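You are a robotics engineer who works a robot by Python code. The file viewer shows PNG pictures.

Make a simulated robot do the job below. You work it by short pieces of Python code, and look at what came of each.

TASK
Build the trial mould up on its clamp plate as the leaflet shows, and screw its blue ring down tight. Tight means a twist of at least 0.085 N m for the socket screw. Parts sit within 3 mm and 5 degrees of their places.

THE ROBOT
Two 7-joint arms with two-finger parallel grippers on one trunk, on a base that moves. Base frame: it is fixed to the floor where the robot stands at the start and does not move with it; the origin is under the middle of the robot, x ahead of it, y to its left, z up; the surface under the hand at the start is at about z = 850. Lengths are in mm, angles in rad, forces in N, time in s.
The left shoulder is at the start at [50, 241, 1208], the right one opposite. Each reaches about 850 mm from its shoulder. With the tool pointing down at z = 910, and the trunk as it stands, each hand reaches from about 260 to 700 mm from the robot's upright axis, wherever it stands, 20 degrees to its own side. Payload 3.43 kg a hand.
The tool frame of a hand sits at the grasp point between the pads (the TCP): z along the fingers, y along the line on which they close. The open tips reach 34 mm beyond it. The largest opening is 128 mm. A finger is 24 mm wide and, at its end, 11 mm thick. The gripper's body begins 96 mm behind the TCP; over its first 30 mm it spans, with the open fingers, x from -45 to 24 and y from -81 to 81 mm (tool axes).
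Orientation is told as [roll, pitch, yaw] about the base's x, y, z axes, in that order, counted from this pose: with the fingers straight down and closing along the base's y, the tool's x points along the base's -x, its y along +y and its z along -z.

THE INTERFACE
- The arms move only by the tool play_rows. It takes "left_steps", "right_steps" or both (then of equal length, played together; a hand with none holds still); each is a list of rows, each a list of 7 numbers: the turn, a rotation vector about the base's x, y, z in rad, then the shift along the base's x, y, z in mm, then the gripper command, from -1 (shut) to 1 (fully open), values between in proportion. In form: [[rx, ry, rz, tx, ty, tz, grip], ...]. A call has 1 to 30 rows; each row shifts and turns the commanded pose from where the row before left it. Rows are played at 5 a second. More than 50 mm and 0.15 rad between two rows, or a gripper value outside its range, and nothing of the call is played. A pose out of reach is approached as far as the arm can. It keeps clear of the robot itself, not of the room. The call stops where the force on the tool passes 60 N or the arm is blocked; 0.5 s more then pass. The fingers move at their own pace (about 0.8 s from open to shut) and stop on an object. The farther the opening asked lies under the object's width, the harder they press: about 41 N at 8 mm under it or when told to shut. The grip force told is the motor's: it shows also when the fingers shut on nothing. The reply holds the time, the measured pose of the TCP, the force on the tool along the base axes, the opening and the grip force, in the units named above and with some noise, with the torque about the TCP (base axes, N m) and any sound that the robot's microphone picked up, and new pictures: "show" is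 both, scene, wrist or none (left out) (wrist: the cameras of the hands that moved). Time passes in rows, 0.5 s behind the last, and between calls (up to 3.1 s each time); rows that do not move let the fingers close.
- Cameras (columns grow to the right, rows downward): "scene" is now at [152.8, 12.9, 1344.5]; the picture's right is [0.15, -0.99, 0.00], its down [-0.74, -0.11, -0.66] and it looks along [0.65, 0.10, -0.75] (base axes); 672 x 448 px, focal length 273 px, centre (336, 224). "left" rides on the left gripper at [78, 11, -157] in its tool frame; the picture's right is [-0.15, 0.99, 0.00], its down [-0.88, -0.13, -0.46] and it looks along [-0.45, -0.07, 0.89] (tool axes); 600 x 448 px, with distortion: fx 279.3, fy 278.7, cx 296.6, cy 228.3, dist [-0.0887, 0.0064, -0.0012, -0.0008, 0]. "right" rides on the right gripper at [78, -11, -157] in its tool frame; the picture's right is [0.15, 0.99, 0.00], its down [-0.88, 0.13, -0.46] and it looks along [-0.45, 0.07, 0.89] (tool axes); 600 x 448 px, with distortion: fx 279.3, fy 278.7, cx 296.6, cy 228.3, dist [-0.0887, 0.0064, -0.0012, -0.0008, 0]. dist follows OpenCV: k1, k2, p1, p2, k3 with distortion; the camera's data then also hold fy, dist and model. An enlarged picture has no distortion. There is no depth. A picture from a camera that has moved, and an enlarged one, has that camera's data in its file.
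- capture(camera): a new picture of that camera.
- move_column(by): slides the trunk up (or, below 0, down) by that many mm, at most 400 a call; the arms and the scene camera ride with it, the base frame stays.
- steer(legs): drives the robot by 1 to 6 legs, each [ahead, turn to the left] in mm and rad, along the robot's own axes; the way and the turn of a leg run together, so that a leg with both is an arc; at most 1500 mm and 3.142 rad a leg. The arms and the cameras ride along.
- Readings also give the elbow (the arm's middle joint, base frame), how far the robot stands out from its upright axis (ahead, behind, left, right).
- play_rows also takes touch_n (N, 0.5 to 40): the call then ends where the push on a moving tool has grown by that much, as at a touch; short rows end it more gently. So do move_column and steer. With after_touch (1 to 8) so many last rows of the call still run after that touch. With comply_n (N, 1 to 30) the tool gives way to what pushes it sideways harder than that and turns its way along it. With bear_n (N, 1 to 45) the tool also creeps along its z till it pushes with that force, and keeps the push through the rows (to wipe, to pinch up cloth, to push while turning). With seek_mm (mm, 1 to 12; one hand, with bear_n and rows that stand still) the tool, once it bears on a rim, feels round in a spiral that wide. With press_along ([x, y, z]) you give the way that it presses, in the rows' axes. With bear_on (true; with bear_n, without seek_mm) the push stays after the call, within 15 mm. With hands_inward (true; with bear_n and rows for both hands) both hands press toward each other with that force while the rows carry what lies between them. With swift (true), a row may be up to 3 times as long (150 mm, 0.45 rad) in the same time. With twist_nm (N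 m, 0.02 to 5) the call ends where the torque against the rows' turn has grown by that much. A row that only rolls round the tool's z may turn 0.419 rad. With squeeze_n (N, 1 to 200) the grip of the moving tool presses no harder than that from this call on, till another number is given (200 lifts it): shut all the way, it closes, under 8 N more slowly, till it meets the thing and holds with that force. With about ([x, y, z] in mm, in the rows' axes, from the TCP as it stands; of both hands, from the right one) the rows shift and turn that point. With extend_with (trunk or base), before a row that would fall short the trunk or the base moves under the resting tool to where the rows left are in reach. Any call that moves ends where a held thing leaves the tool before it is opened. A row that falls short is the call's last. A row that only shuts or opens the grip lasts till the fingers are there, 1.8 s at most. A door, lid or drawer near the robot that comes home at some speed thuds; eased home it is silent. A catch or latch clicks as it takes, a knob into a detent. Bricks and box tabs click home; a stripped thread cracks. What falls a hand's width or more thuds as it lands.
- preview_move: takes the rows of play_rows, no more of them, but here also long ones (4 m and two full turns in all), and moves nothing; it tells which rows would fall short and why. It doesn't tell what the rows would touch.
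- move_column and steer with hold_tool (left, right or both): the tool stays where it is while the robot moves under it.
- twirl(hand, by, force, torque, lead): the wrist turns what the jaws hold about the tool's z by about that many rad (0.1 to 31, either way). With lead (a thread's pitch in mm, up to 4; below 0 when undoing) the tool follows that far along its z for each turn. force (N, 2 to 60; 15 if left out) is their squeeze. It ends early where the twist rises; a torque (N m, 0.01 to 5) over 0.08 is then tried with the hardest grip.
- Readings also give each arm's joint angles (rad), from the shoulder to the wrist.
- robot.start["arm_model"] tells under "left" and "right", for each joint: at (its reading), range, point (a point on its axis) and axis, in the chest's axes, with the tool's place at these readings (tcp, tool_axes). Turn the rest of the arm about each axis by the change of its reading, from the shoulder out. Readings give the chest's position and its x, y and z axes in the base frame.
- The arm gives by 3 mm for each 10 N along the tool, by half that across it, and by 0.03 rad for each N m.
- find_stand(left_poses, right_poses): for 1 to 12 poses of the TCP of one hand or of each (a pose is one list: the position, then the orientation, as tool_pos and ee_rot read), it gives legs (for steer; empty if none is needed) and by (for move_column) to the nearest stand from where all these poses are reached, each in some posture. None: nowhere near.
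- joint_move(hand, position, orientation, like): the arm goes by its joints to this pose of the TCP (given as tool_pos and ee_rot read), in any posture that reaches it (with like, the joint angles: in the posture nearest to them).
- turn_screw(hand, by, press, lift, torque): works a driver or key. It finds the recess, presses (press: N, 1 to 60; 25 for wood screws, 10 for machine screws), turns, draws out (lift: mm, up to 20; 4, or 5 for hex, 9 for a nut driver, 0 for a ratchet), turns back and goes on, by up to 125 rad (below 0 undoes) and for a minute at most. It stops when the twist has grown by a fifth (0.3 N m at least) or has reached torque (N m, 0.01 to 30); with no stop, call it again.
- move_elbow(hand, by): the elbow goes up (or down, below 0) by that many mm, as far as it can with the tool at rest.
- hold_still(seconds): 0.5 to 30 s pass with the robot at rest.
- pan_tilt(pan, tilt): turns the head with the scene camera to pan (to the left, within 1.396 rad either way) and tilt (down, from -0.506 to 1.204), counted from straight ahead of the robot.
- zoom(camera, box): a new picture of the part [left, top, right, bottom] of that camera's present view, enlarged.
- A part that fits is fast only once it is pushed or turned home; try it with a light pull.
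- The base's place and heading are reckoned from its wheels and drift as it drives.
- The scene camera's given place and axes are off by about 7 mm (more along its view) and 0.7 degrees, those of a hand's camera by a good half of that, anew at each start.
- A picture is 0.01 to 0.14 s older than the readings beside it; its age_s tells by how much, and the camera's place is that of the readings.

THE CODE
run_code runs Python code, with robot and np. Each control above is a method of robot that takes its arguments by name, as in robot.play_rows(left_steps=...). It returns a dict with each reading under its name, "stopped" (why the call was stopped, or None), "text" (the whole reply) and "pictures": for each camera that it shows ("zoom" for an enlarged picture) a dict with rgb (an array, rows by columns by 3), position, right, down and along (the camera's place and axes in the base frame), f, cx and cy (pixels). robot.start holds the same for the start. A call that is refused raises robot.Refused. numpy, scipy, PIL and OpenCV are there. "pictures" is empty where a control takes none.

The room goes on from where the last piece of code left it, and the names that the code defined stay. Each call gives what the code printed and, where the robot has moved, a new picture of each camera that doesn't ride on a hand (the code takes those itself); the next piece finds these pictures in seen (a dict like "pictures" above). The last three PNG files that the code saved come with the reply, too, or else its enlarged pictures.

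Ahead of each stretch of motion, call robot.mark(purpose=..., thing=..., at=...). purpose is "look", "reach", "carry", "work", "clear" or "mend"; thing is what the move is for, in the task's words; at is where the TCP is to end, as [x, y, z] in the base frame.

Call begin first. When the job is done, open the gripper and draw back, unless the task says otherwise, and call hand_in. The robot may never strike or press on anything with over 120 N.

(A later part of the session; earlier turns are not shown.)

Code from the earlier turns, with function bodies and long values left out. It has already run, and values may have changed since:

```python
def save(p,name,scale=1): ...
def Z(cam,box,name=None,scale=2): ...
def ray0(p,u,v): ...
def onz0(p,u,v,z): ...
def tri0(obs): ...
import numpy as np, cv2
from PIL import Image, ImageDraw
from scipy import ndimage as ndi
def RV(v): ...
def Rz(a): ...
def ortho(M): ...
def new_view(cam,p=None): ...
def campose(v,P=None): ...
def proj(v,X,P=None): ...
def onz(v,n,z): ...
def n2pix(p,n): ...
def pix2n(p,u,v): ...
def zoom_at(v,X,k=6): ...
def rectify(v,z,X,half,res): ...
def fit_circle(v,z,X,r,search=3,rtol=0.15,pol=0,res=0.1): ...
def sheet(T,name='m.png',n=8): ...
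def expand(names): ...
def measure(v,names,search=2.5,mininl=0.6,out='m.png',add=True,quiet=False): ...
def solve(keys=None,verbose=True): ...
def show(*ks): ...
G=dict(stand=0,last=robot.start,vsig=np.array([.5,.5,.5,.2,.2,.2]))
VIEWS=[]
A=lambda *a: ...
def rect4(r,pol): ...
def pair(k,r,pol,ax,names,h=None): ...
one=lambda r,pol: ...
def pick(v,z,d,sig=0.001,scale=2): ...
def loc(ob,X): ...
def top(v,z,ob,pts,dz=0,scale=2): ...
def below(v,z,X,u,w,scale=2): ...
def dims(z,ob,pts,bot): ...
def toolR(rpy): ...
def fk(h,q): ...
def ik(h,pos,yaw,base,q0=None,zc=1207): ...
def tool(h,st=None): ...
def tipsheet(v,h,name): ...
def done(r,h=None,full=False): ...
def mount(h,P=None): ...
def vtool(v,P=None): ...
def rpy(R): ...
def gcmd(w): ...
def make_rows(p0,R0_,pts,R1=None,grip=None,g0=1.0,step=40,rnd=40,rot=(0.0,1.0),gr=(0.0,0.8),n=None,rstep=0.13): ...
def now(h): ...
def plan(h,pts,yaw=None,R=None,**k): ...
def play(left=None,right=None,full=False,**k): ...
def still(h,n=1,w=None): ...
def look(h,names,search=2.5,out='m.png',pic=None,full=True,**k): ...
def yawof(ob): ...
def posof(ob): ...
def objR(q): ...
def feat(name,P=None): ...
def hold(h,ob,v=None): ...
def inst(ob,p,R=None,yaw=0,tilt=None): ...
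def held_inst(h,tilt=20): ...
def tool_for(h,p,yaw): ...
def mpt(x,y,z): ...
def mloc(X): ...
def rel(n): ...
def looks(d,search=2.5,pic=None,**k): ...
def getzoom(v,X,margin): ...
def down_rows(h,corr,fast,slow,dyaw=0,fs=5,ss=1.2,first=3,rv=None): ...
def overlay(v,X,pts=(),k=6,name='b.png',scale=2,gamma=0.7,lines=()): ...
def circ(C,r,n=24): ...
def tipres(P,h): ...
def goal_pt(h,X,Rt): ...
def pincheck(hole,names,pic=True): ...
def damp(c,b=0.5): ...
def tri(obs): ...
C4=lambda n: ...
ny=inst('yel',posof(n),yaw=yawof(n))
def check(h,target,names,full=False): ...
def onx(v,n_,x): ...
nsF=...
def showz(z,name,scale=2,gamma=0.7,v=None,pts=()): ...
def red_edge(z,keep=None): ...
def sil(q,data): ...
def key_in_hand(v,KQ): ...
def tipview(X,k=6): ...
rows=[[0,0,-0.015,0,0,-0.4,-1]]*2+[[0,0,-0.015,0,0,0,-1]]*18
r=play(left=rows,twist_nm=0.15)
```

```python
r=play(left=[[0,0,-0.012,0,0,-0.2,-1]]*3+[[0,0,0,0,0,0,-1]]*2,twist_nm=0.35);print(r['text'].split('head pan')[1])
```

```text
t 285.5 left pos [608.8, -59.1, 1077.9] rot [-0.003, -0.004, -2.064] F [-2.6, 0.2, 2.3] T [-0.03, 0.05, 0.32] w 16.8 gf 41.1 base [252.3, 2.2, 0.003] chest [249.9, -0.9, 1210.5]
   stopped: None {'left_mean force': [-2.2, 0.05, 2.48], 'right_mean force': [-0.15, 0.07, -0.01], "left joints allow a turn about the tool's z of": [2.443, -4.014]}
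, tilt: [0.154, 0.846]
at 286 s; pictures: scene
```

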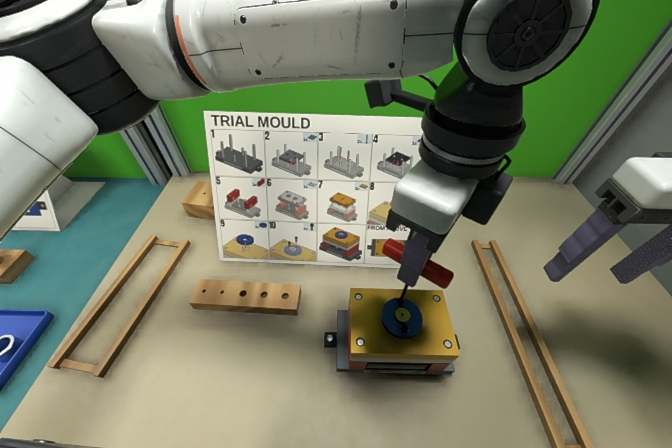

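```python
sF=posof(nsF);G['bias_left']=A(2.0,-1.0,-1.0)
p0,Rn=now('left');Rt=toolR([0,0,0.115]);p=goal_pt('left',sF+[0,0,7],Rt)
robot.mark(purpose='carry',thing='hex key to the near socket screw',at=p.tolist())
pre=np.array([[0,0,0.035,0,0,0.2,-1],[0,0,0.035,0,0,0.8,-1],[0,0,0,0,0,4,-1],[0,0,0,0,0,7,-1]])
rl=make_rows(p0+[0,0,12],Rz(0.07)@Rn,[[(p0[0]+p[0])/2,(p0[1]+p[1])/2,p[2]+9],p],Rt,g0=-1,rnd=20,rstep=0.145)
play(left=np.r_[pre,rl]);vs,e=tipview(sF)
```

```text
t 290.2 left pos [568.8, -64.7, 1090.5] rot [0.003, 0.001, 0.11] F [0.1, 0.8, -0.8] T [-0.03, -0.03, 0.03] w 16.8 gf 41.0 base [252.3, 2.2, 0.003] chest [250.3, -0.9, 1210.5]
   stopped: None {"left joints allow a turn about the tool's z of": [4.887, -1.745]}
  n [3, 4, 3] tool [ 570.63  -66.34 1090.29] [0.0038, -0.0017, 0.1123] tip-target [0.51 0.92 6.75]
at 290 s; pictures: scene, a.png
```

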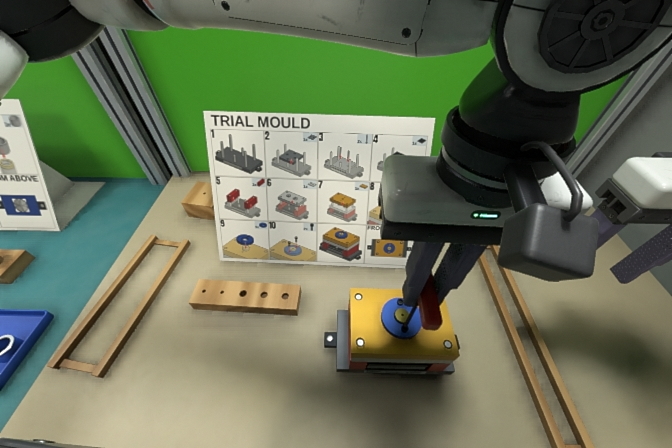

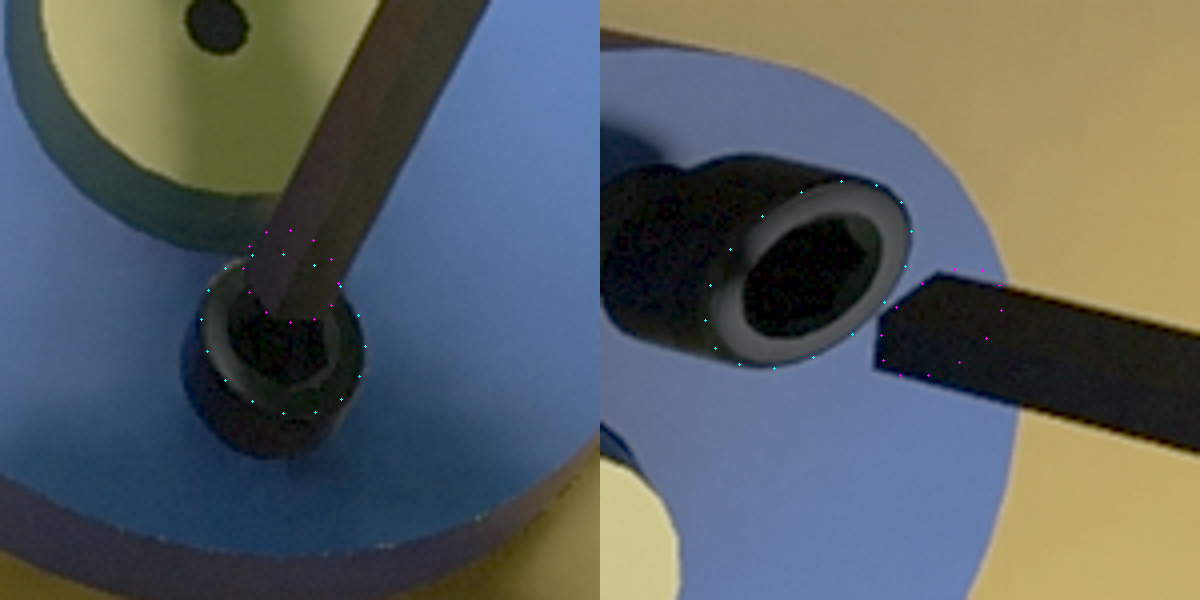

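```python
robot.mark(purpose='work',thing='near socket screw of the blue ring (step 10)',at=(sF+[0,0,107]).tolist())
r=done(robot.turn_screw(hand='left',by=32,press=10,lift=5,torque=0.2),'left');print(r['text'].split('head pan')[1])
vs,e=tipview(feat(ny+'.sF')+[0,0,19.85-r['turned']/2/np.pi])
```

```text
t 347.4 left pos [569.0, -65.3, 1089.9] rot [-0.001, 0.0, 2.217] F [1.0, -0.9, -1.1] T [0.02, -0.01, -0.05] w 16.8 gf 41.0 base [252.3, 2.2, 0.003] chest [250.3, -1.0, 1210.1]
   stopped: None {'turned': 8.796}
, tilt: [0.154, 0.846]
turned: 8.796
  n [3, 4, 3] tool [ 570.19  -65.78 1089.08] [-0.0017, -0.0025, 2.2177] tip-target [0.27 0.84 6.96]
at 347 s; pictures: scene, a.png
```

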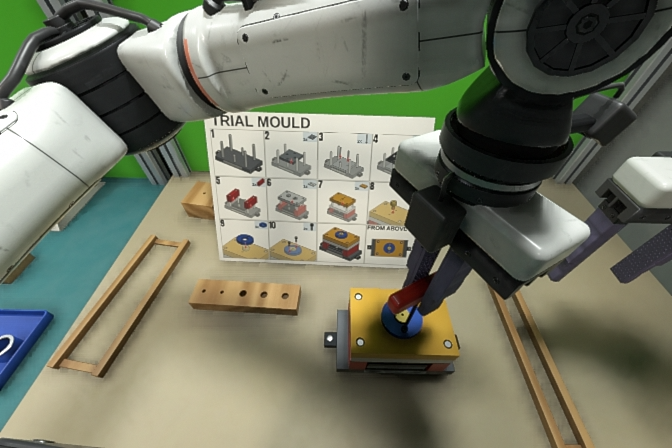

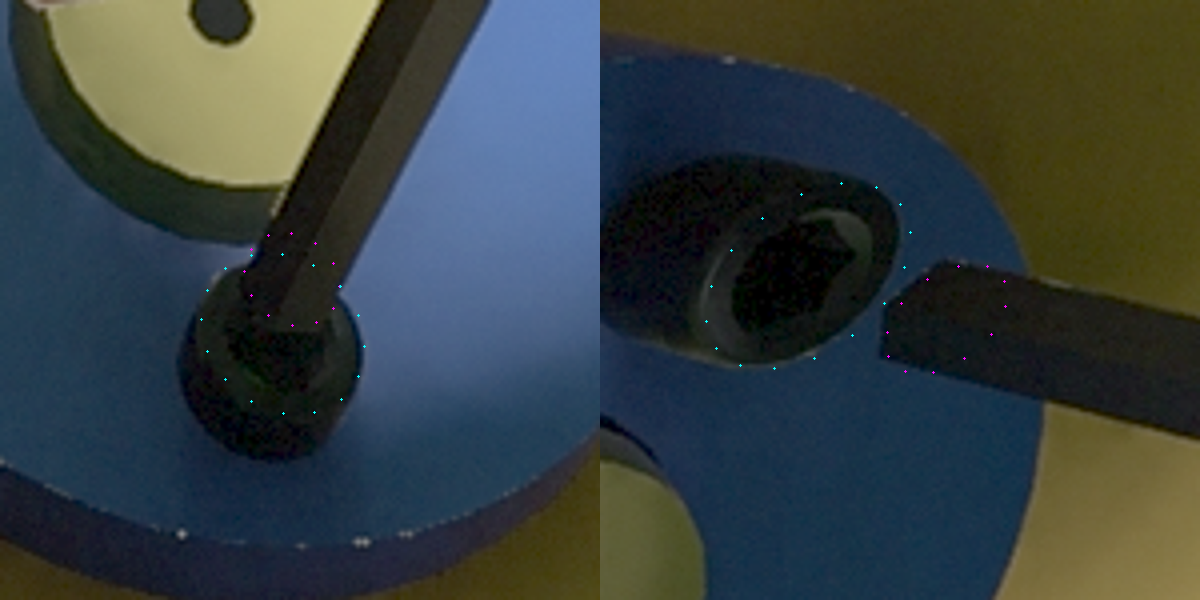

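```python
play(left=[[0,0,0,0,-0.45,-2.8,-1]])
r=done(robot.turn_screw(hand='left',by=22,press=10,lift=5,torque=0.2),'left');print(r['text'].split('head pan')[1])
vs,e=tipview(feat(ny+'.sF')+[0,0,16])
```

```text
t 348.0 left pos [569.5, -66.1, 1087.4] rot [-0.003, -0.002, 2.217] F [-0.3, 0.6, -0.8] T [0.01, -0.03, -0.01] w 16.8 gf 40.7 base [252.3, 2.2, 0.003] chest [250.2, -1.0, 1209.8]
   stopped: None {"left joints allow a turn about the tool's z of": [0.698, -5.934]}
t 380.0 left pos [567.3, -66.7, 1082.9] rot [0.002, -0.003, 0.617] F [-0.3, 1.0, 4.5] T [0.06, 0.01, -0.03] w 16.8 gf 40.8 base [252.3, 2.2, 0.003] chest [250.0, -0.8, 1210.7]
   stopped: the bit has found no recess {'left_mean force': [0.09, 0.37, 4.25], 'right_mean force': [-0.05, 0.22, 0.35], 'turned': 0.0}
, tilt: [0.154, 0.846]
turned: 0.0
stopped: the bit has found no recess
  n [3, 4, 3] tool [ 569.82  -66.77 1080.88] [0.0002, -0.0027, 0.6192] tip-target [-0.23  0.04  1.21]
at 380 s; pictures: scene, a.png
```

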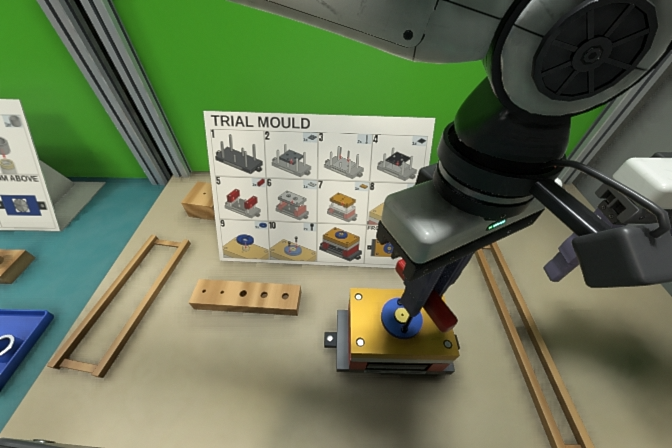

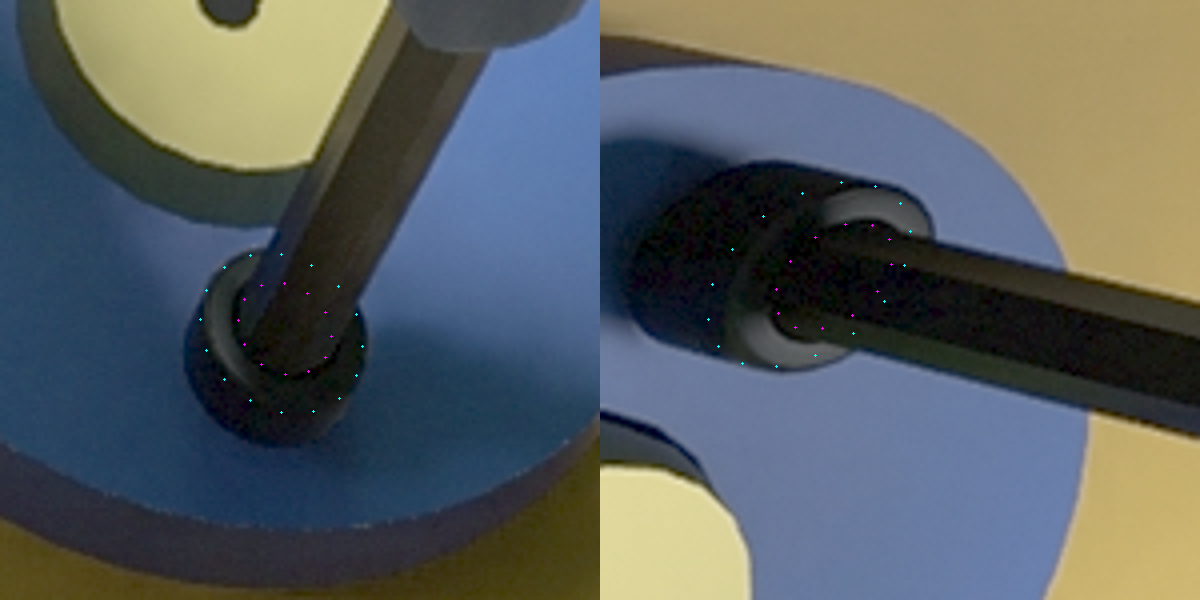

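```python
robot.mark(purpose='mend',thing='hex key into the near socket screw',at=(sF+[0,0,118]).tolist())
play(left=[[0,0,0,0,0,3.5,-1]]*2)
X=feat(ny+'.sF')+[0,0,17.3]
vs,e=tipview(X)
def socket(vs,X):
    T=[]
    for c in ('scene','right'):
        v=vs[c];zs=[zoom_at(v,X) for i in range(4)];z=dict(zs[0]);z['rgb']=np.mean([a['rgb'].astype(float) for a in zs],0)
        im,g=rectify(v,z,X,6,0.02);im=np.clip(im/np.percentile(im[150:450,150:450],97),0,1)**0.6
        T.append(Image.fromarray((255*im).astype(np.uint8)))
    sheet(T,'b.png')
socket(vs,X)
```

```text
t 380.8 left pos [567.1, -66.9, 1084.9] rot [0.002, -0.001, 0.617] F [-0.4, 0.1, -0.3] T [0.05, 0.02, -0.03] w 16.8 gf 41.2 base [252.2, 2.2, 0.003] chest [250.3, -0.9, 1210.7]
   stopped: None {"left joints allow a turn about the tool's z of": [5.411, -1.222]}
  n [3, 4, 3] tool [ 569.75  -66.71 1084.79] [0.0008, -0.0013, 0.6196] tip-target [-0.47  0.06  3.82]
at 381 s; pictures: scene, a.png, b.png
```

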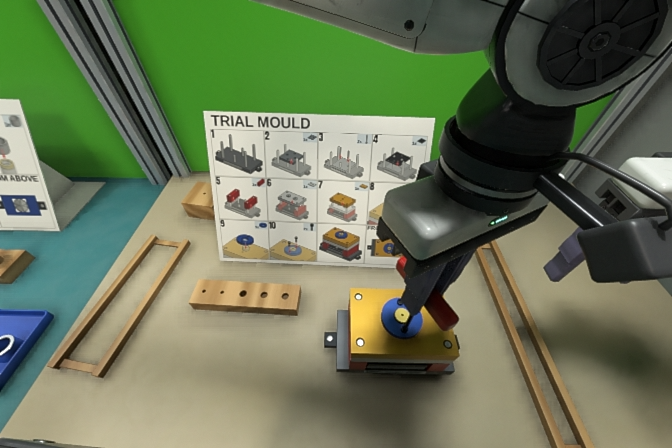

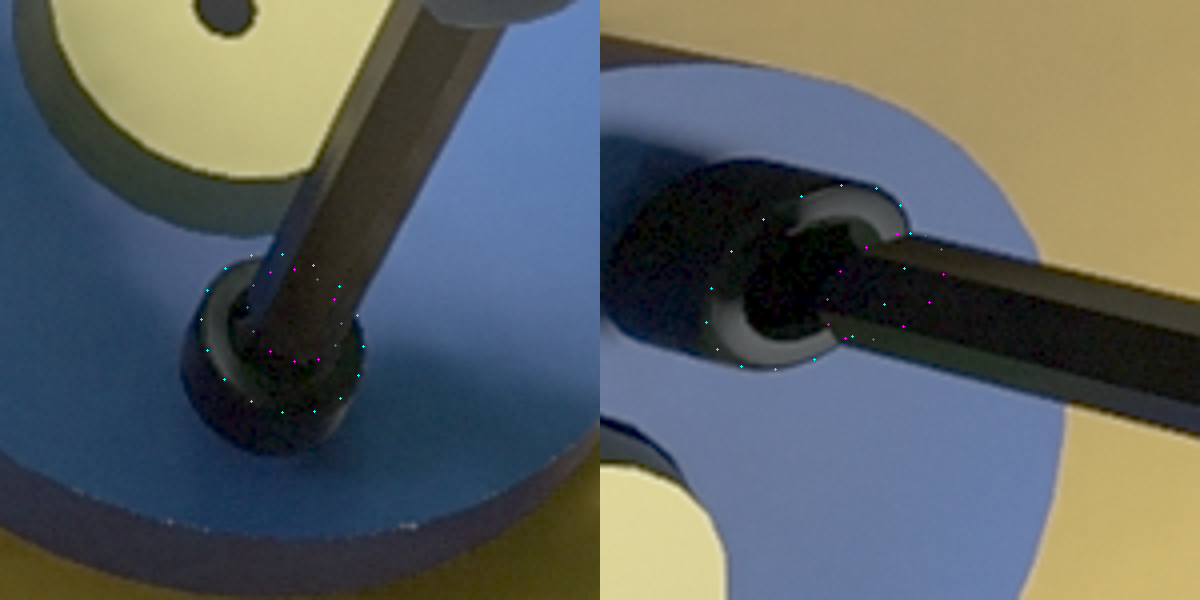

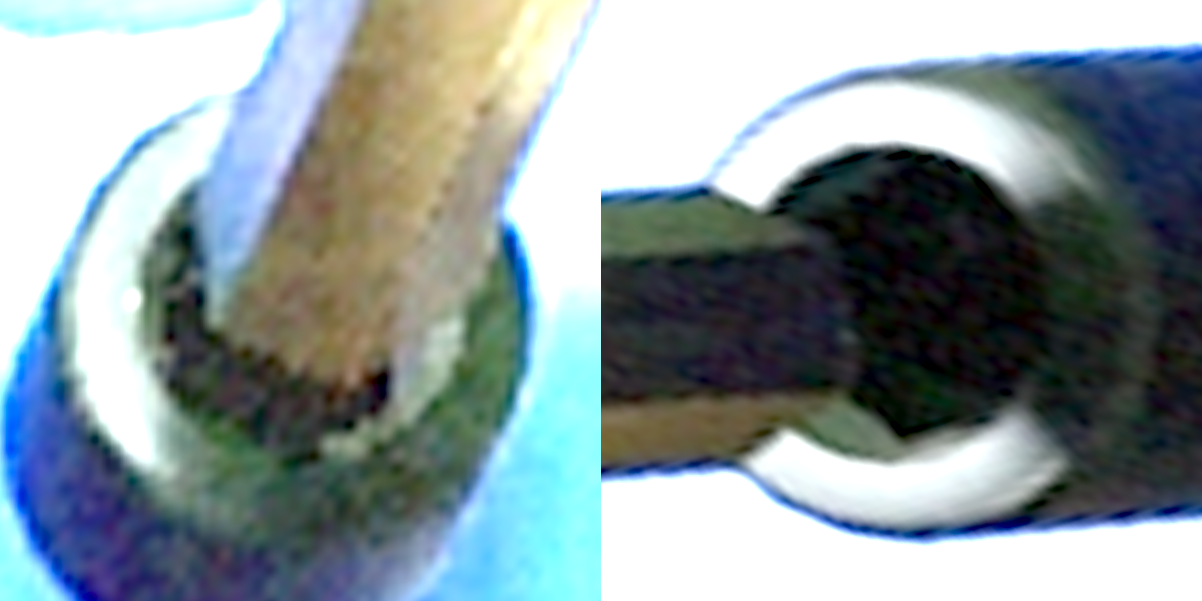

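```python
play(left=down_rows('left',(0.2,0),1.5,8,first=1.5,ss=1.0),touch_n=6)
vs,e=tipview(X)
```

```text
t 382.9 left pos [567.5, -67.1, 1082.3] rot [0.002, -0.001, 0.617] F [-0.9, 0.0, 0.5] T [0.0, 0.01, 0.0] w 16.8 gf 41.3 base [252.3, 2.2, 0.003] chest [250.2, -0.9, 1210.7]
   stopped: stopped in row 8 (left hand): the force on the tool changed by as much as was asked; the commanded pose now lies on the row's line, as far along as the tool got {"left joints allow a turn about the tool's z of": [5.411, -1.222], 'stopped in row 8 (left hand)': "the force on the tool changed by as much as was asked; the commanded pose now lies on the row's line, as far along as the tool got"}
  n [3, 4, 3] tool [ 569.95  -66.78 1081.05] [0.0008, -0.0018, 0.6191] tip-target [-0.22  0.03  0.08]
at 383 s; pictures: scene, a.png
```

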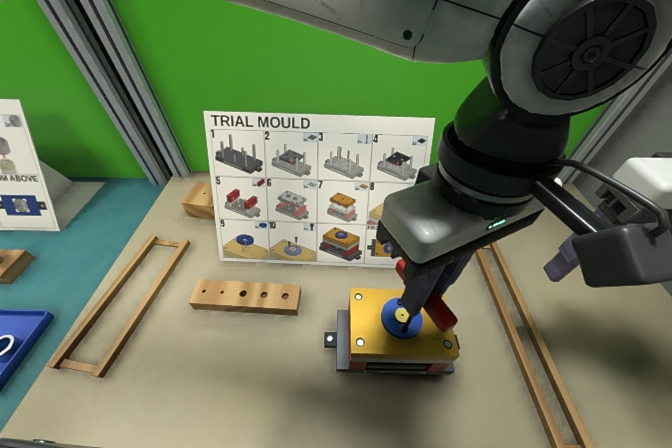

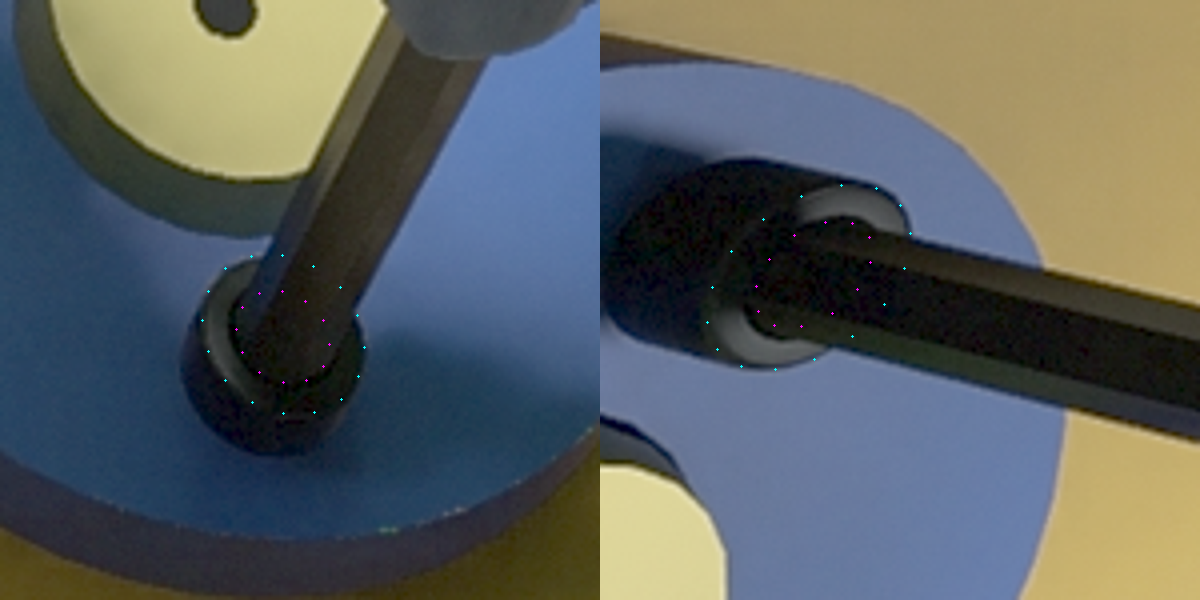

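```python
def avgzoom(v,X,n=4):
    zs=[zoom_at(v,X) for i in range(n)];z=dict(zs[0]);z['rgb']=np.mean([a['rgb'].astype(float) for a in zs],0);return z
def side(v,z,X,res=0.025):
    o,_=campose(v);d=X-o;d[2]=0;d/=np.linalg.norm(d);s=A(d[1],-d[0],0)
    a=np.arange(-7,7+1e-6,res);h=np.arange(24,-14,-res*2)
    XX=X+a[None,:,None]*s+h[:,None,None]*A(0,0,1);uv=(n2pix(z,proj(v,XX))-0.5).astype(np.float32)
    return cv2.remap(z['rgb'].astype(np.float32),uv[...,0],uv[...,1],cv2.INTER_CUBIC),a,h,s
def edges(im,a,h,h0,h1,r0,r1):
    pr=im[(h>h0)&(h<h1)].mean(0).sum(-1);g=np.gradient(ndi.gaussian_filter1d(pr,2));out=[]
    for sg in (-1,1):
        m=(sg*a>r0)&(sg*a<r1);w=np.clip(sg*g[m],0,None);w=np.clip(w-0.5*w.max(),0,None);out.append((a[m]*w).sum()/w.sum())
    return (out[0]+out[1])/2,out[1]-out[0]
def fine(vs,X,name='a.png'):
    T=[];M=[];b=[]
    for c,hh in (('scene',(11,19)),('right',(7,14))):
        v=vs[c];z=avgzoom(v,X+[0,0,5],3);im,a,h,s=side(v,z,X)
        k=edges(im,a,h,*hh,1.2,4.2);hd=edges(im,a,h,-4.5,-1.5,4,6);print(c,'side',s,'key mid,width',np.round(k,3),'head',np.round(hd,3))
        M.append(s[:2]);b.append(k[0]-hd[0]);T.append(Image.fromarray((255*np.clip(im/160,0,1)**0.55).astype(np.uint8)))
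    sheet(T,name);e=np.linalg.solve(M,b);print('shaft - head',e);return e
e=fine(vs,X)
T=[]
for v in VIEWS[-6:-4]:
    im,g=rectify(v,v['tz'],X-[0,0,0.4],4.5,0.015);im=ndi.gaussian_filter(im.mean(-1),5);lo,hi=np.percentile(im[120:480,120:480],[2,85]);I=Image.fromarray((255*np.clip((im-lo)/(hi-lo),0,1)).astype(np.uint8)).convert('RGB');D=ImageDraw.Draw(I)
    for k in range(6):
        a_=0.619+np.pi/6+k*np.pi/3;u,w=300-2.95*np.sin(a_)/0.015,300-2.95*np.cos(a_)/0.015;D.ellipse([u-3,w-3,u+3,w+3],fill=(255,0,255))
    T.append(I)
sheet(T,'b.png')
```

```text
scene side [-0.42 -0.91  0.  ] key mid,width [0.01 5.79] head [-0.03  9.64]
right side [1.   0.07 0.  ] key mid,width [-0.09  5.78] head [-0.04  9.78]
shaft - head [-0.04 -0.01]
at 383 s; pictures: a.png, b.png
```

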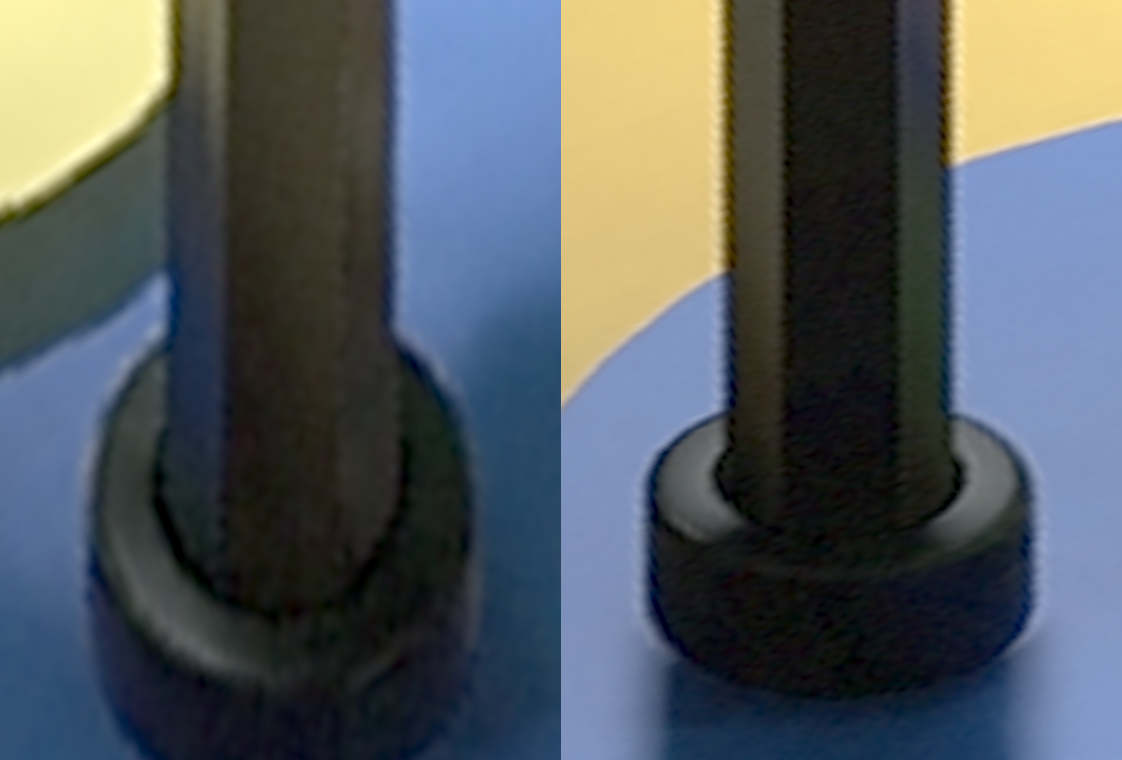

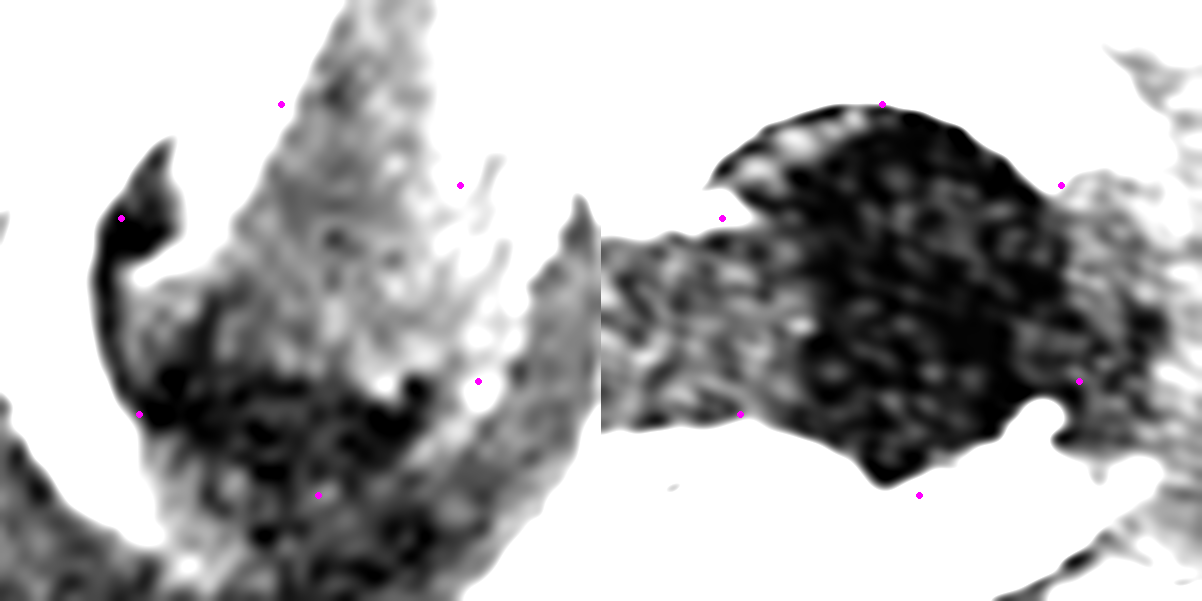

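```python
play(left=np.r_[[[0,0,0,0,0,1.5,-1],[0,0,-0.055,0,0,0,-1],[0,0,0,0,0,0,-1]],down_rows('left',(0,0),1,6,first=1,ss=1.0)],touch_n=6)
vs,e=tipview(X)
```

```text
t 385.6 left pos [567.8, -65.9, 1079.9] rot [0.002, -0.002, 0.565] F [-1.1, 0.2, 0.1] T [0.02, 0.0, -0.01] w 16.8 gf 41.1 base [252.3, 2.2, 0.003] chest [250.2, -0.9, 1210.7]
   stopped: stopped in row 10 (left hand): the force on the tool changed by as much as was asked; the commanded pose now lies on the row's line, as far along as the tool got {"left joints allow a turn about the tool's z of": [5.236, -1.222], 'stopped in row 10 (left hand)': "the force on the tool changed by as much as was asked; the commanded pose now lies on the row's line, as far along as the tool got"}
  n [3, 4, 3] tool [ 569.94  -66.79 1078.5 ] [0.0007, -0.0019, 0.5655] tip-target [-0.2   0.03 -2.48]
at 386 s; pictures: scene, a.png
```

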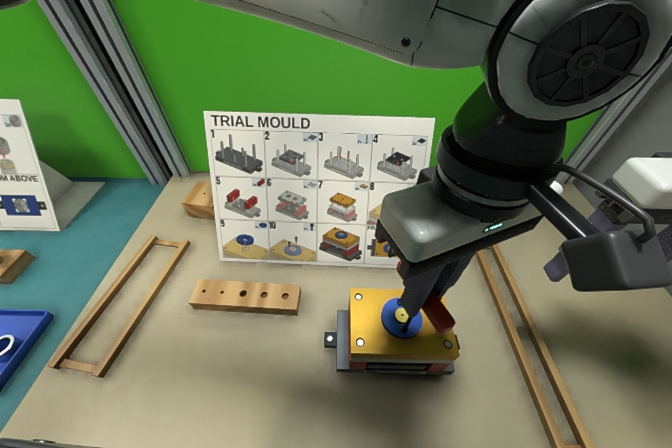

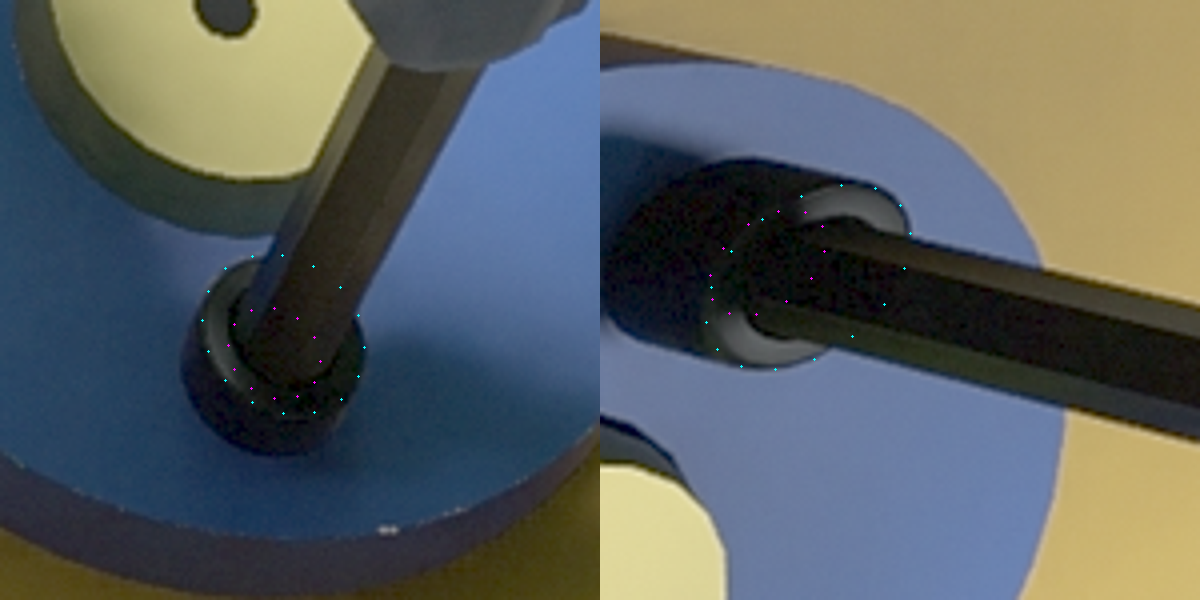

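```python
robot.mark(purpose='work',thing='near socket screw of the blue ring (step 10)',at=(sF+[0,0,107]).tolist())
rows=[[0,0,-0.08,0,0,-0.7,-1]]*1+[[0,0,-0.149,0,0,-0.3,-1]]*1+[[0,0,-0.149,0,0,-0.03,-1]]*28
r=play(left=rows,twist_nm=0.15);print(r['text'].split('head pan')[1])
X=feat(ny+'.sF')+[0,0,16.65];vs,e=tipview(X)
```

```text
t 392.0 left pos [567.4, -65.6, 1078.3] rot [0.003, 0.003, 2.443] F [-1.4, 0.6, 2.1] T [0.12, 0.06, 0.02] w 16.8 gf 41.2 base [252.3, 2.2, 0.003] chest [250.1, -0.6, 1210.6]
   stopped: None {"left joints allow a turn about the tool's z of": [0.873, -5.76]}
, tilt: [0.154, 0.846]
  n [3, 4, 3] tool [ 569.69  -66.24 1077.81] [0.0006, 0.0027, 2.4444] tip-target [ 0.06 -0.21 -2.51]
at 392 s; pictures: scene, a.png
```

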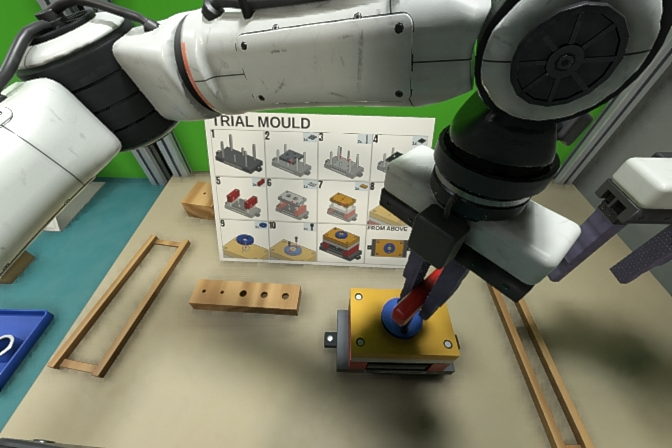

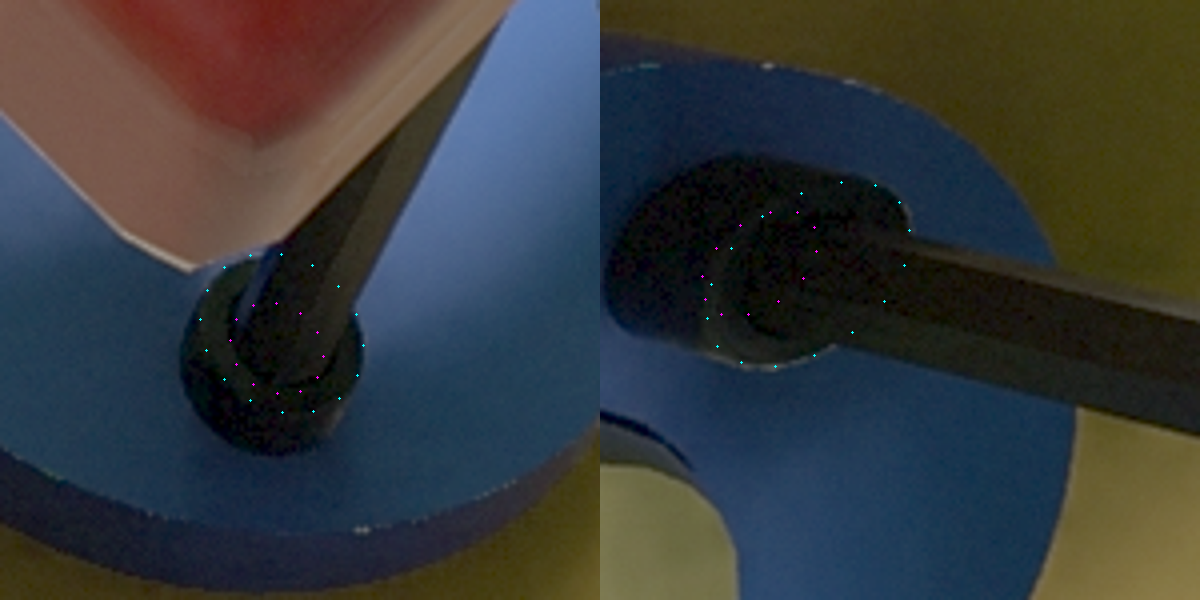

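```python
w=np.r_[0.5,np.ones(13),0.6,0.3];w=w/w.sum()*5.236
rows=[[0,0,0.02,0,0,3,-1],[0,0,0,0,0,5,-1],[0,0,0,0,0,0,-1]]+[[0,0,a,0,0,0,-1] for a in w]
play(left=rows)
vs,e=tipview(X);e=fine(vs,X,'b.png');print('yaw wanted',2.4444+5.236-2*np.pi)
```

```text
t 396.1 left pos [569.6, -65.4, 1085.5] rot [0.005, 0.001, 1.422] F [0.6, -0.4, 0.1] T [-0.05, 0.0, -0.03] w 16.8 gf 41.3 base [252.3, 2.2, 0.003] chest [250.6, 1.0, 1209.9]
   stopped: None {"left joints allow a turn about the tool's z of": [6.109, -0.349]}
  n [3, 4, 2] tool [ 570.85  -66.42 1084.74] [0.0052, 0.0014, 1.4211] tip-target [ 0.07 -0.13  4.42]
scene side [-0.42 -0.91  0.  ] key mid,width [0.33 4.82] head [0.01 9.78]
right side [1.   0.07 0.  ] key mid,width [0.06 5.65] head [-0.06  9.76]
shaft - head [ 0.14 -0.41]
yaw wanted 1.3972146928204134
at 396 s; pictures: scene, a.png, b.png
```

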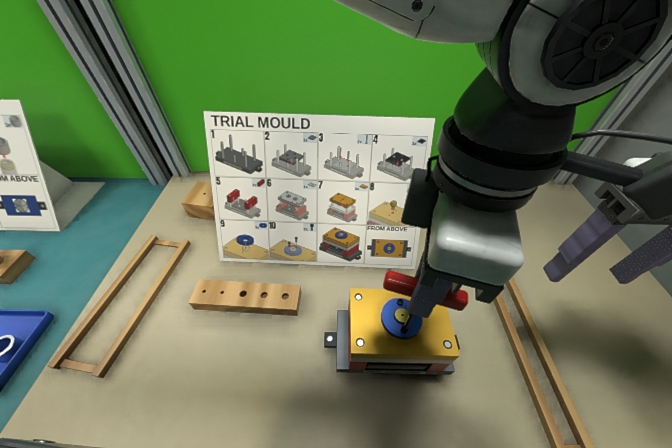

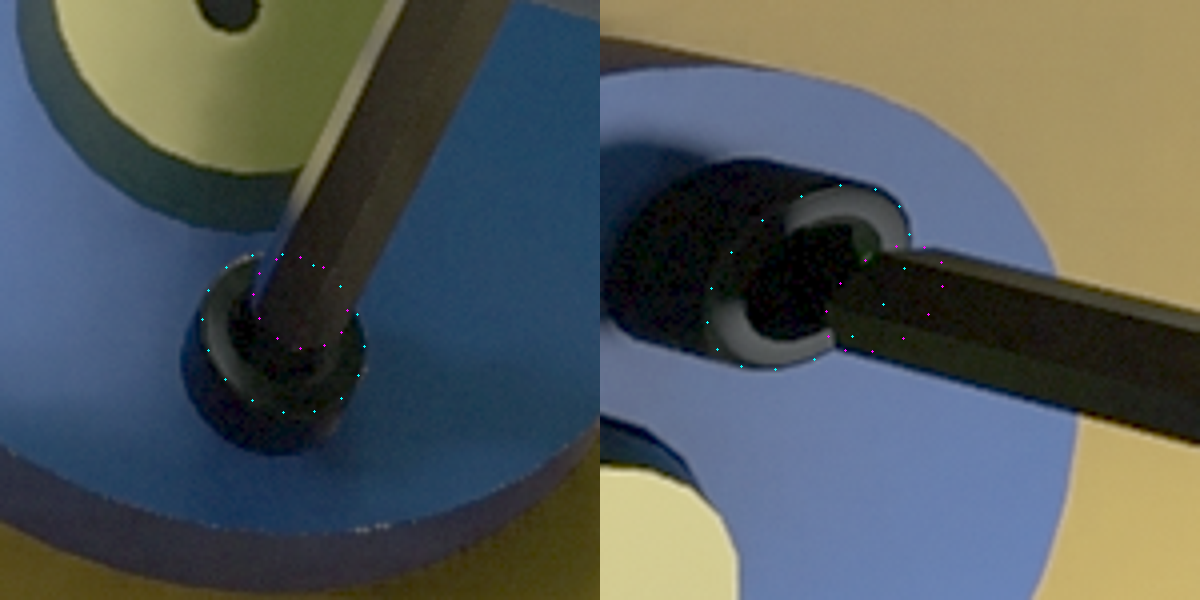

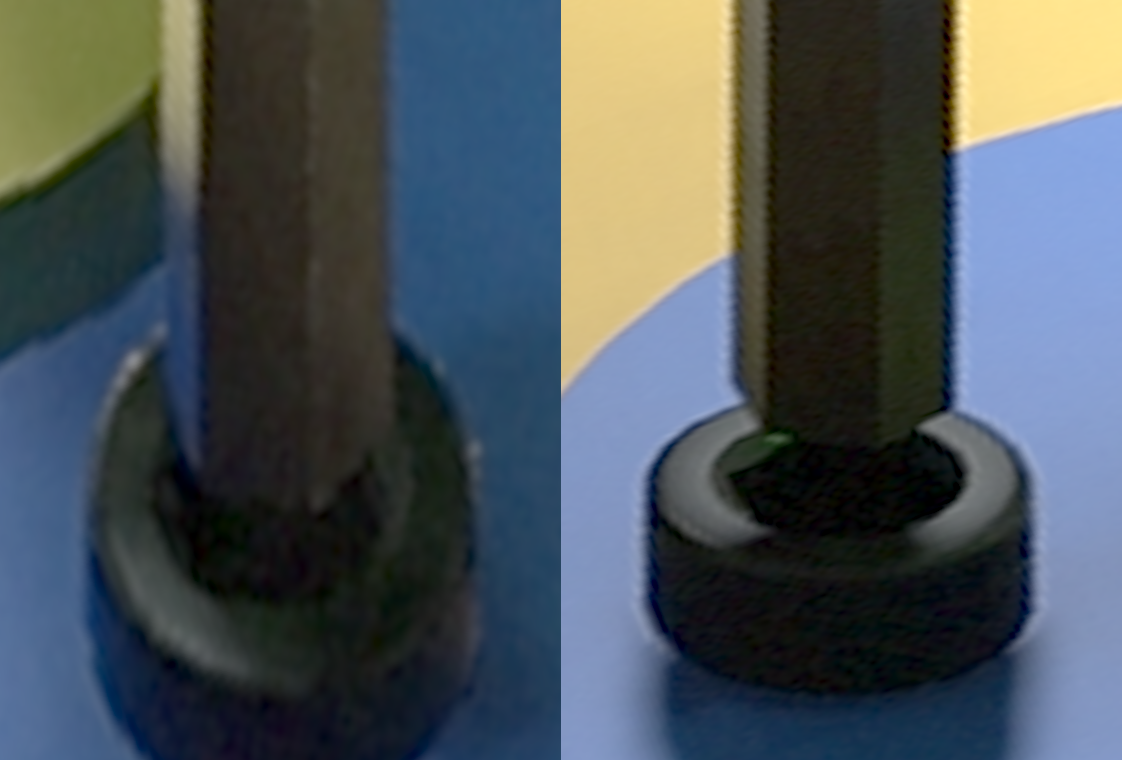

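```python
play(left=down_rows('left',(0,0),2,11,first=2,ss=1.1),touch_n=6)
vs,e=tipview(X)
if e[2]<-2:
    rows=[[0,0,-0.08,0,0,-0.7,-1],[0,0,-0.149,0,0,-0.3,-1]]+[[0,0,-0.149,0,0,-0.03,-1]]*17+[[0,0,-0.08,0,0,-0.02,-1]]+[[0,0,-0.04,0,0,-0.01,-1]]*10
    r=play(left=rows,twist_nm=0.12);print(r['text'].split('head pan')[1])
    vs,e=tipview(feat(ny+'.sF')+[0,0,16])
```

```text
t 398.5 left pos [568.2, -66.0, 1078.7] rot [0.003, 0.001, 1.419] F [0.8, 0.2, 0.4] T [0.04, -0.01, 0.01] w 16.8 gf 41.2 base [252.3, 2.2, 0.003] chest [250.5, 1.0, 1209.8]
   stopped: stopped in row 10 (left hand): the force on the tool changed by as much as was asked; the commanded pose now lies on the row's line, as far along as the tool got {"left joints allow a turn about the tool's z of": [6.109, -0.349], 'stopped in row 10 (left hand)': "the force on the tool changed by as much as was asked; the commanded pose now lies on the row's line, as far along as the tool got"}
  n [3, 4, 2] tool [ 570.42  -66.5  1077.49] [0.0024, 0.0002, 1.4186] tip-target [-0.02 -0.12 -2.83]
t 404.9 left pos [568.5, -65.9, 1078.2] rot [-0.003, 0.005, -1.822] F [-2.3, 2.3, 0.0] T [0.21, 0.19, 0.02] w 16.8 gf 40.9 base [252.3, 2.2, 0.003] chest [250.9, -0.1, 1212.1]
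   stopped: None {"left joints allow a turn about the tool's z of": [2.967, -3.665]}
, tilt: [0.154, 0.846]
  n [3, 4, 3] tool [ 570.1   -67.   1077.03] [-0.0029, 0.0028, -1.8212] tip-target [ 0.2   0.26 -2.64]
at 405 s; pictures: scene, a.png
```

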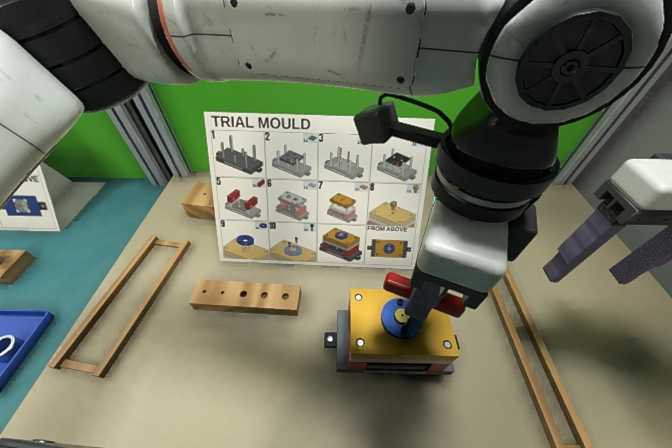

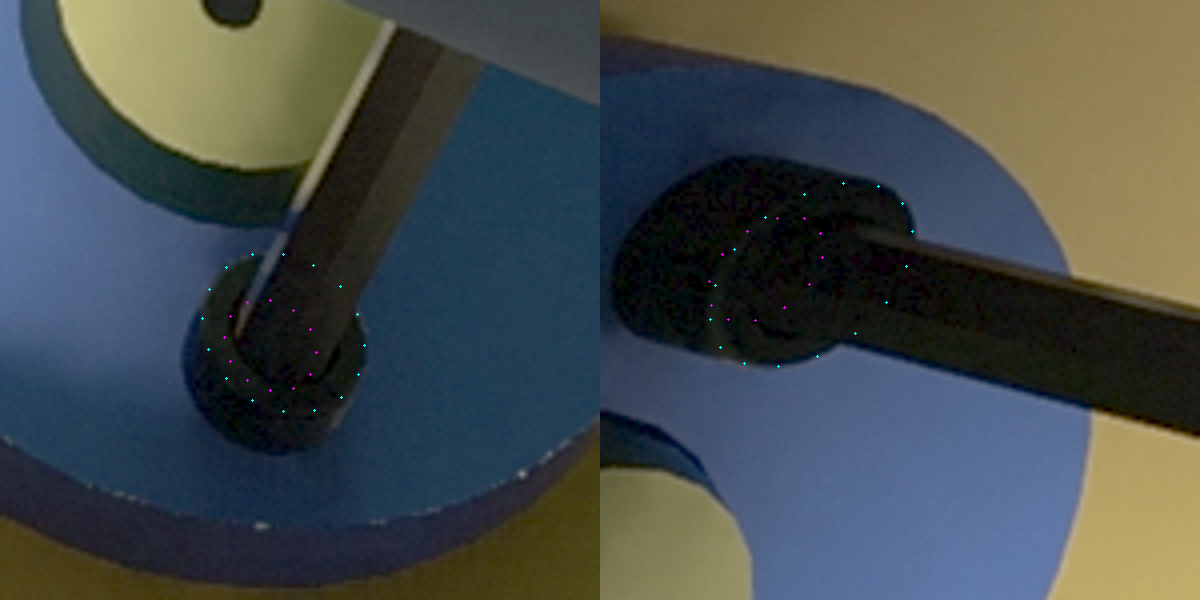

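```python
for i in range(3):
    r=play(left=[[0,0,-0.025,0,0,-0.2 if (i==0 and k<3) else 0,-1] for k in range(30)],twist_nm=0.12);print(r['text'].split('head pan')[1])
    if r['stopped'] or r['left_ft_torque'][2]>0.08: break
```

```text
t 411.2 left pos [567.4, -66.1, 1077.9] rot [-0.001, -0.004, -2.571] F [-1.2, 2.0, 3.8] T [0.18, 0.08, 0.01] w 16.8 gf 41.1 base [252.2, 2.2, 0.003] chest [249.7, 0.8, 1211.1]
   stopped: None {"left joints allow a turn about the tool's z of": [2.094, -4.363]}
, tilt: [0.154, 0.846]
t 417.5 left pos [568.1, -66.4, 1077.3] rot [0.004, 0.0, 2.967] F [-0.5, 0.8, 0.1] T [0.12, 0.07, 0.0] w 16.8 gf 41.0 base [252.3, 2.2, 0.003] chest [250.2, 0.7, 1211.9]
   stopped: None {"left joints allow a turn about the tool's z of": [1.396, -5.236]}
, tilt: [0.154, 0.846]
t 424.5 left pos [568.1, -66.7, 1077.2] rot [0.002, 0.002, 2.441] F [-0.1, -0.5, -0.5] T [-0.01, -0.01, 0.03] w 16.8 gf 40.7 base [252.3, 2.2, 0.003] chest [250.3, 0.6, 1212.2]
   stopped: stopped in row 22 (left hand): the torque grew by the amount asked; the commanded pose is now the measured one {"left joints allow a turn about the tool's z of": [0.873, -5.76], 'stopped in row 22 (left hand)': 'the torque grew by the amount asked; the commanded pose is now the measured one'}
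, tilt: [0.154, 0.846]
stopped in row 22 (left hand): the torque grew by the amount asked; the commanded pose is now the measured one
at 424 s; pictures: scene
```

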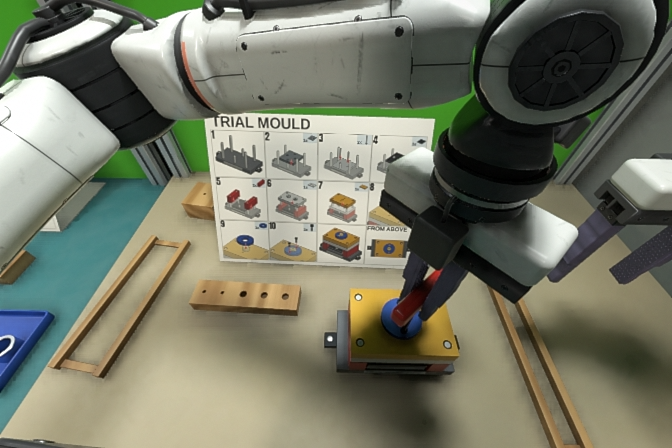

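```python
r=play(left=[[0,0,-0.012,0,0,-0.3,-1]]*3+[[0,0,0,0,0,0,-1]]*2,twist_nm=0.35);print(r['text'].split('head pan')[1])
```

```text
t 425.5 left pos [568.1, -66.8, 1077.2] rot [0.001, 0.0, 2.407] F [0.0, -0.4, 3.1] T [0.02, 0.07, 0.12] w 16.8 gf 41.5 base [252.3, 2.2, 0.003] chest [250.1, 0.6, 1212.3]
   stopped: None {'left_mean force': [0.13, 0.33, 2.32], 'right_mean force': [-0.46, -0.25, -0.49], "left joints allow a turn about the tool's z of": [0.873, -5.76]}
, tilt: [0.154, 0.846]
at 426 s; pictures: scene
```

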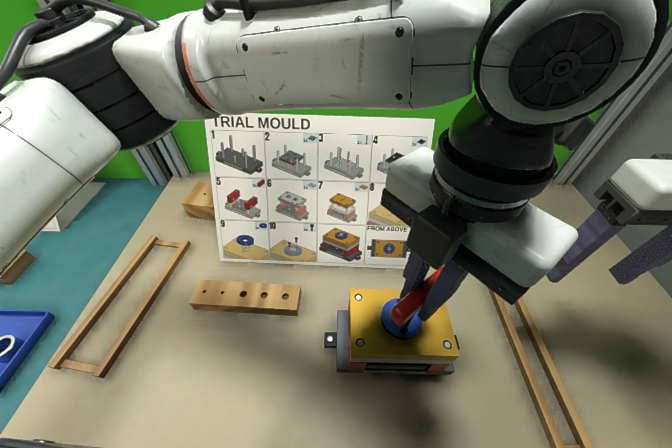

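```python
r=play(left=[[0,0,-0.012,0,0,-0.1,-1]]*3+[[0,0,0,0,0,0,-1]]*2,twist_nm=0.25);print(r['text'].split('head pan')[1])
```

```text
t 426.6 left pos [568.1, -66.8, 1077.2] rot [0.002, 0.001, 2.365] F [0.1, -0.3, 2.6] T [-0.04, 0.06, 0.18] w 16.8 gf 41.0 base [252.3, 2.2, 0.003] chest [250.1, 0.6, 1212.3]
   stopped: None {'left_mean force': [0.34, 0.12, 2.61], 'right_mean force': [0.14, 0.39, 0.01], "left joints allow a turn about the tool's z of": [0.873, -5.76]}
, tilt: [0.154, 0.846]
at 427 s; pictures: scene
```

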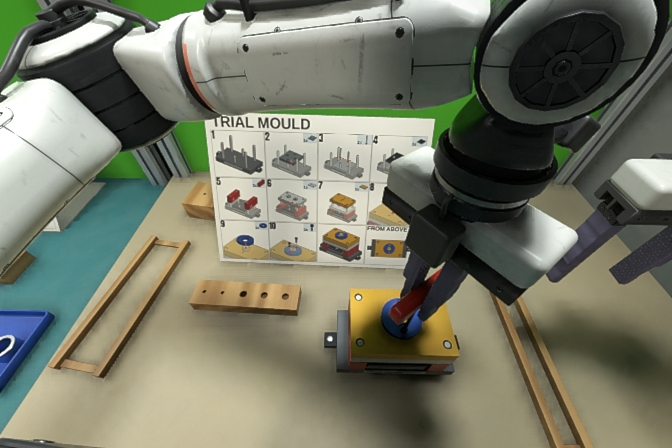

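```python
r=play(left=[[0,0,-0.015,0,0,-0.1,-1]]*3+[[0,0,0,0,0,0,-1]]*2,twist_nm=0.16);print(r['text'].split('head pan')[1])
vs,e=tipview(feat(ny+'.sF')+[0,0,16])
```

```text
t 427.7 left pos [568.1, -66.7, 1077.2] rot [0.002, 0.001, 2.325] F [-0.5, 0.4, 5.2] T [0.05, -0.05, 0.18] w 16.8 gf 40.6 base [252.3, 2.2, 0.003] chest [250.1, 0.7, 1212.3]
   stopped: None {'left_mean force': [-0.02, 0.38, 5.04], 'right_mean force': [-0.33, -0.13, -0.18], "left joints allow a turn about the tool's z of": [0.698, -5.76]}
, tilt: [0.154, 0.846]
  n [3, 4, 3] tool [ 570.16  -66.17 1077.19] [0.0038, 0.0012, 2.326] tip-target [ 0.07 -0.3  -2.47]
at 428 s; pictures: scene, a.png
```

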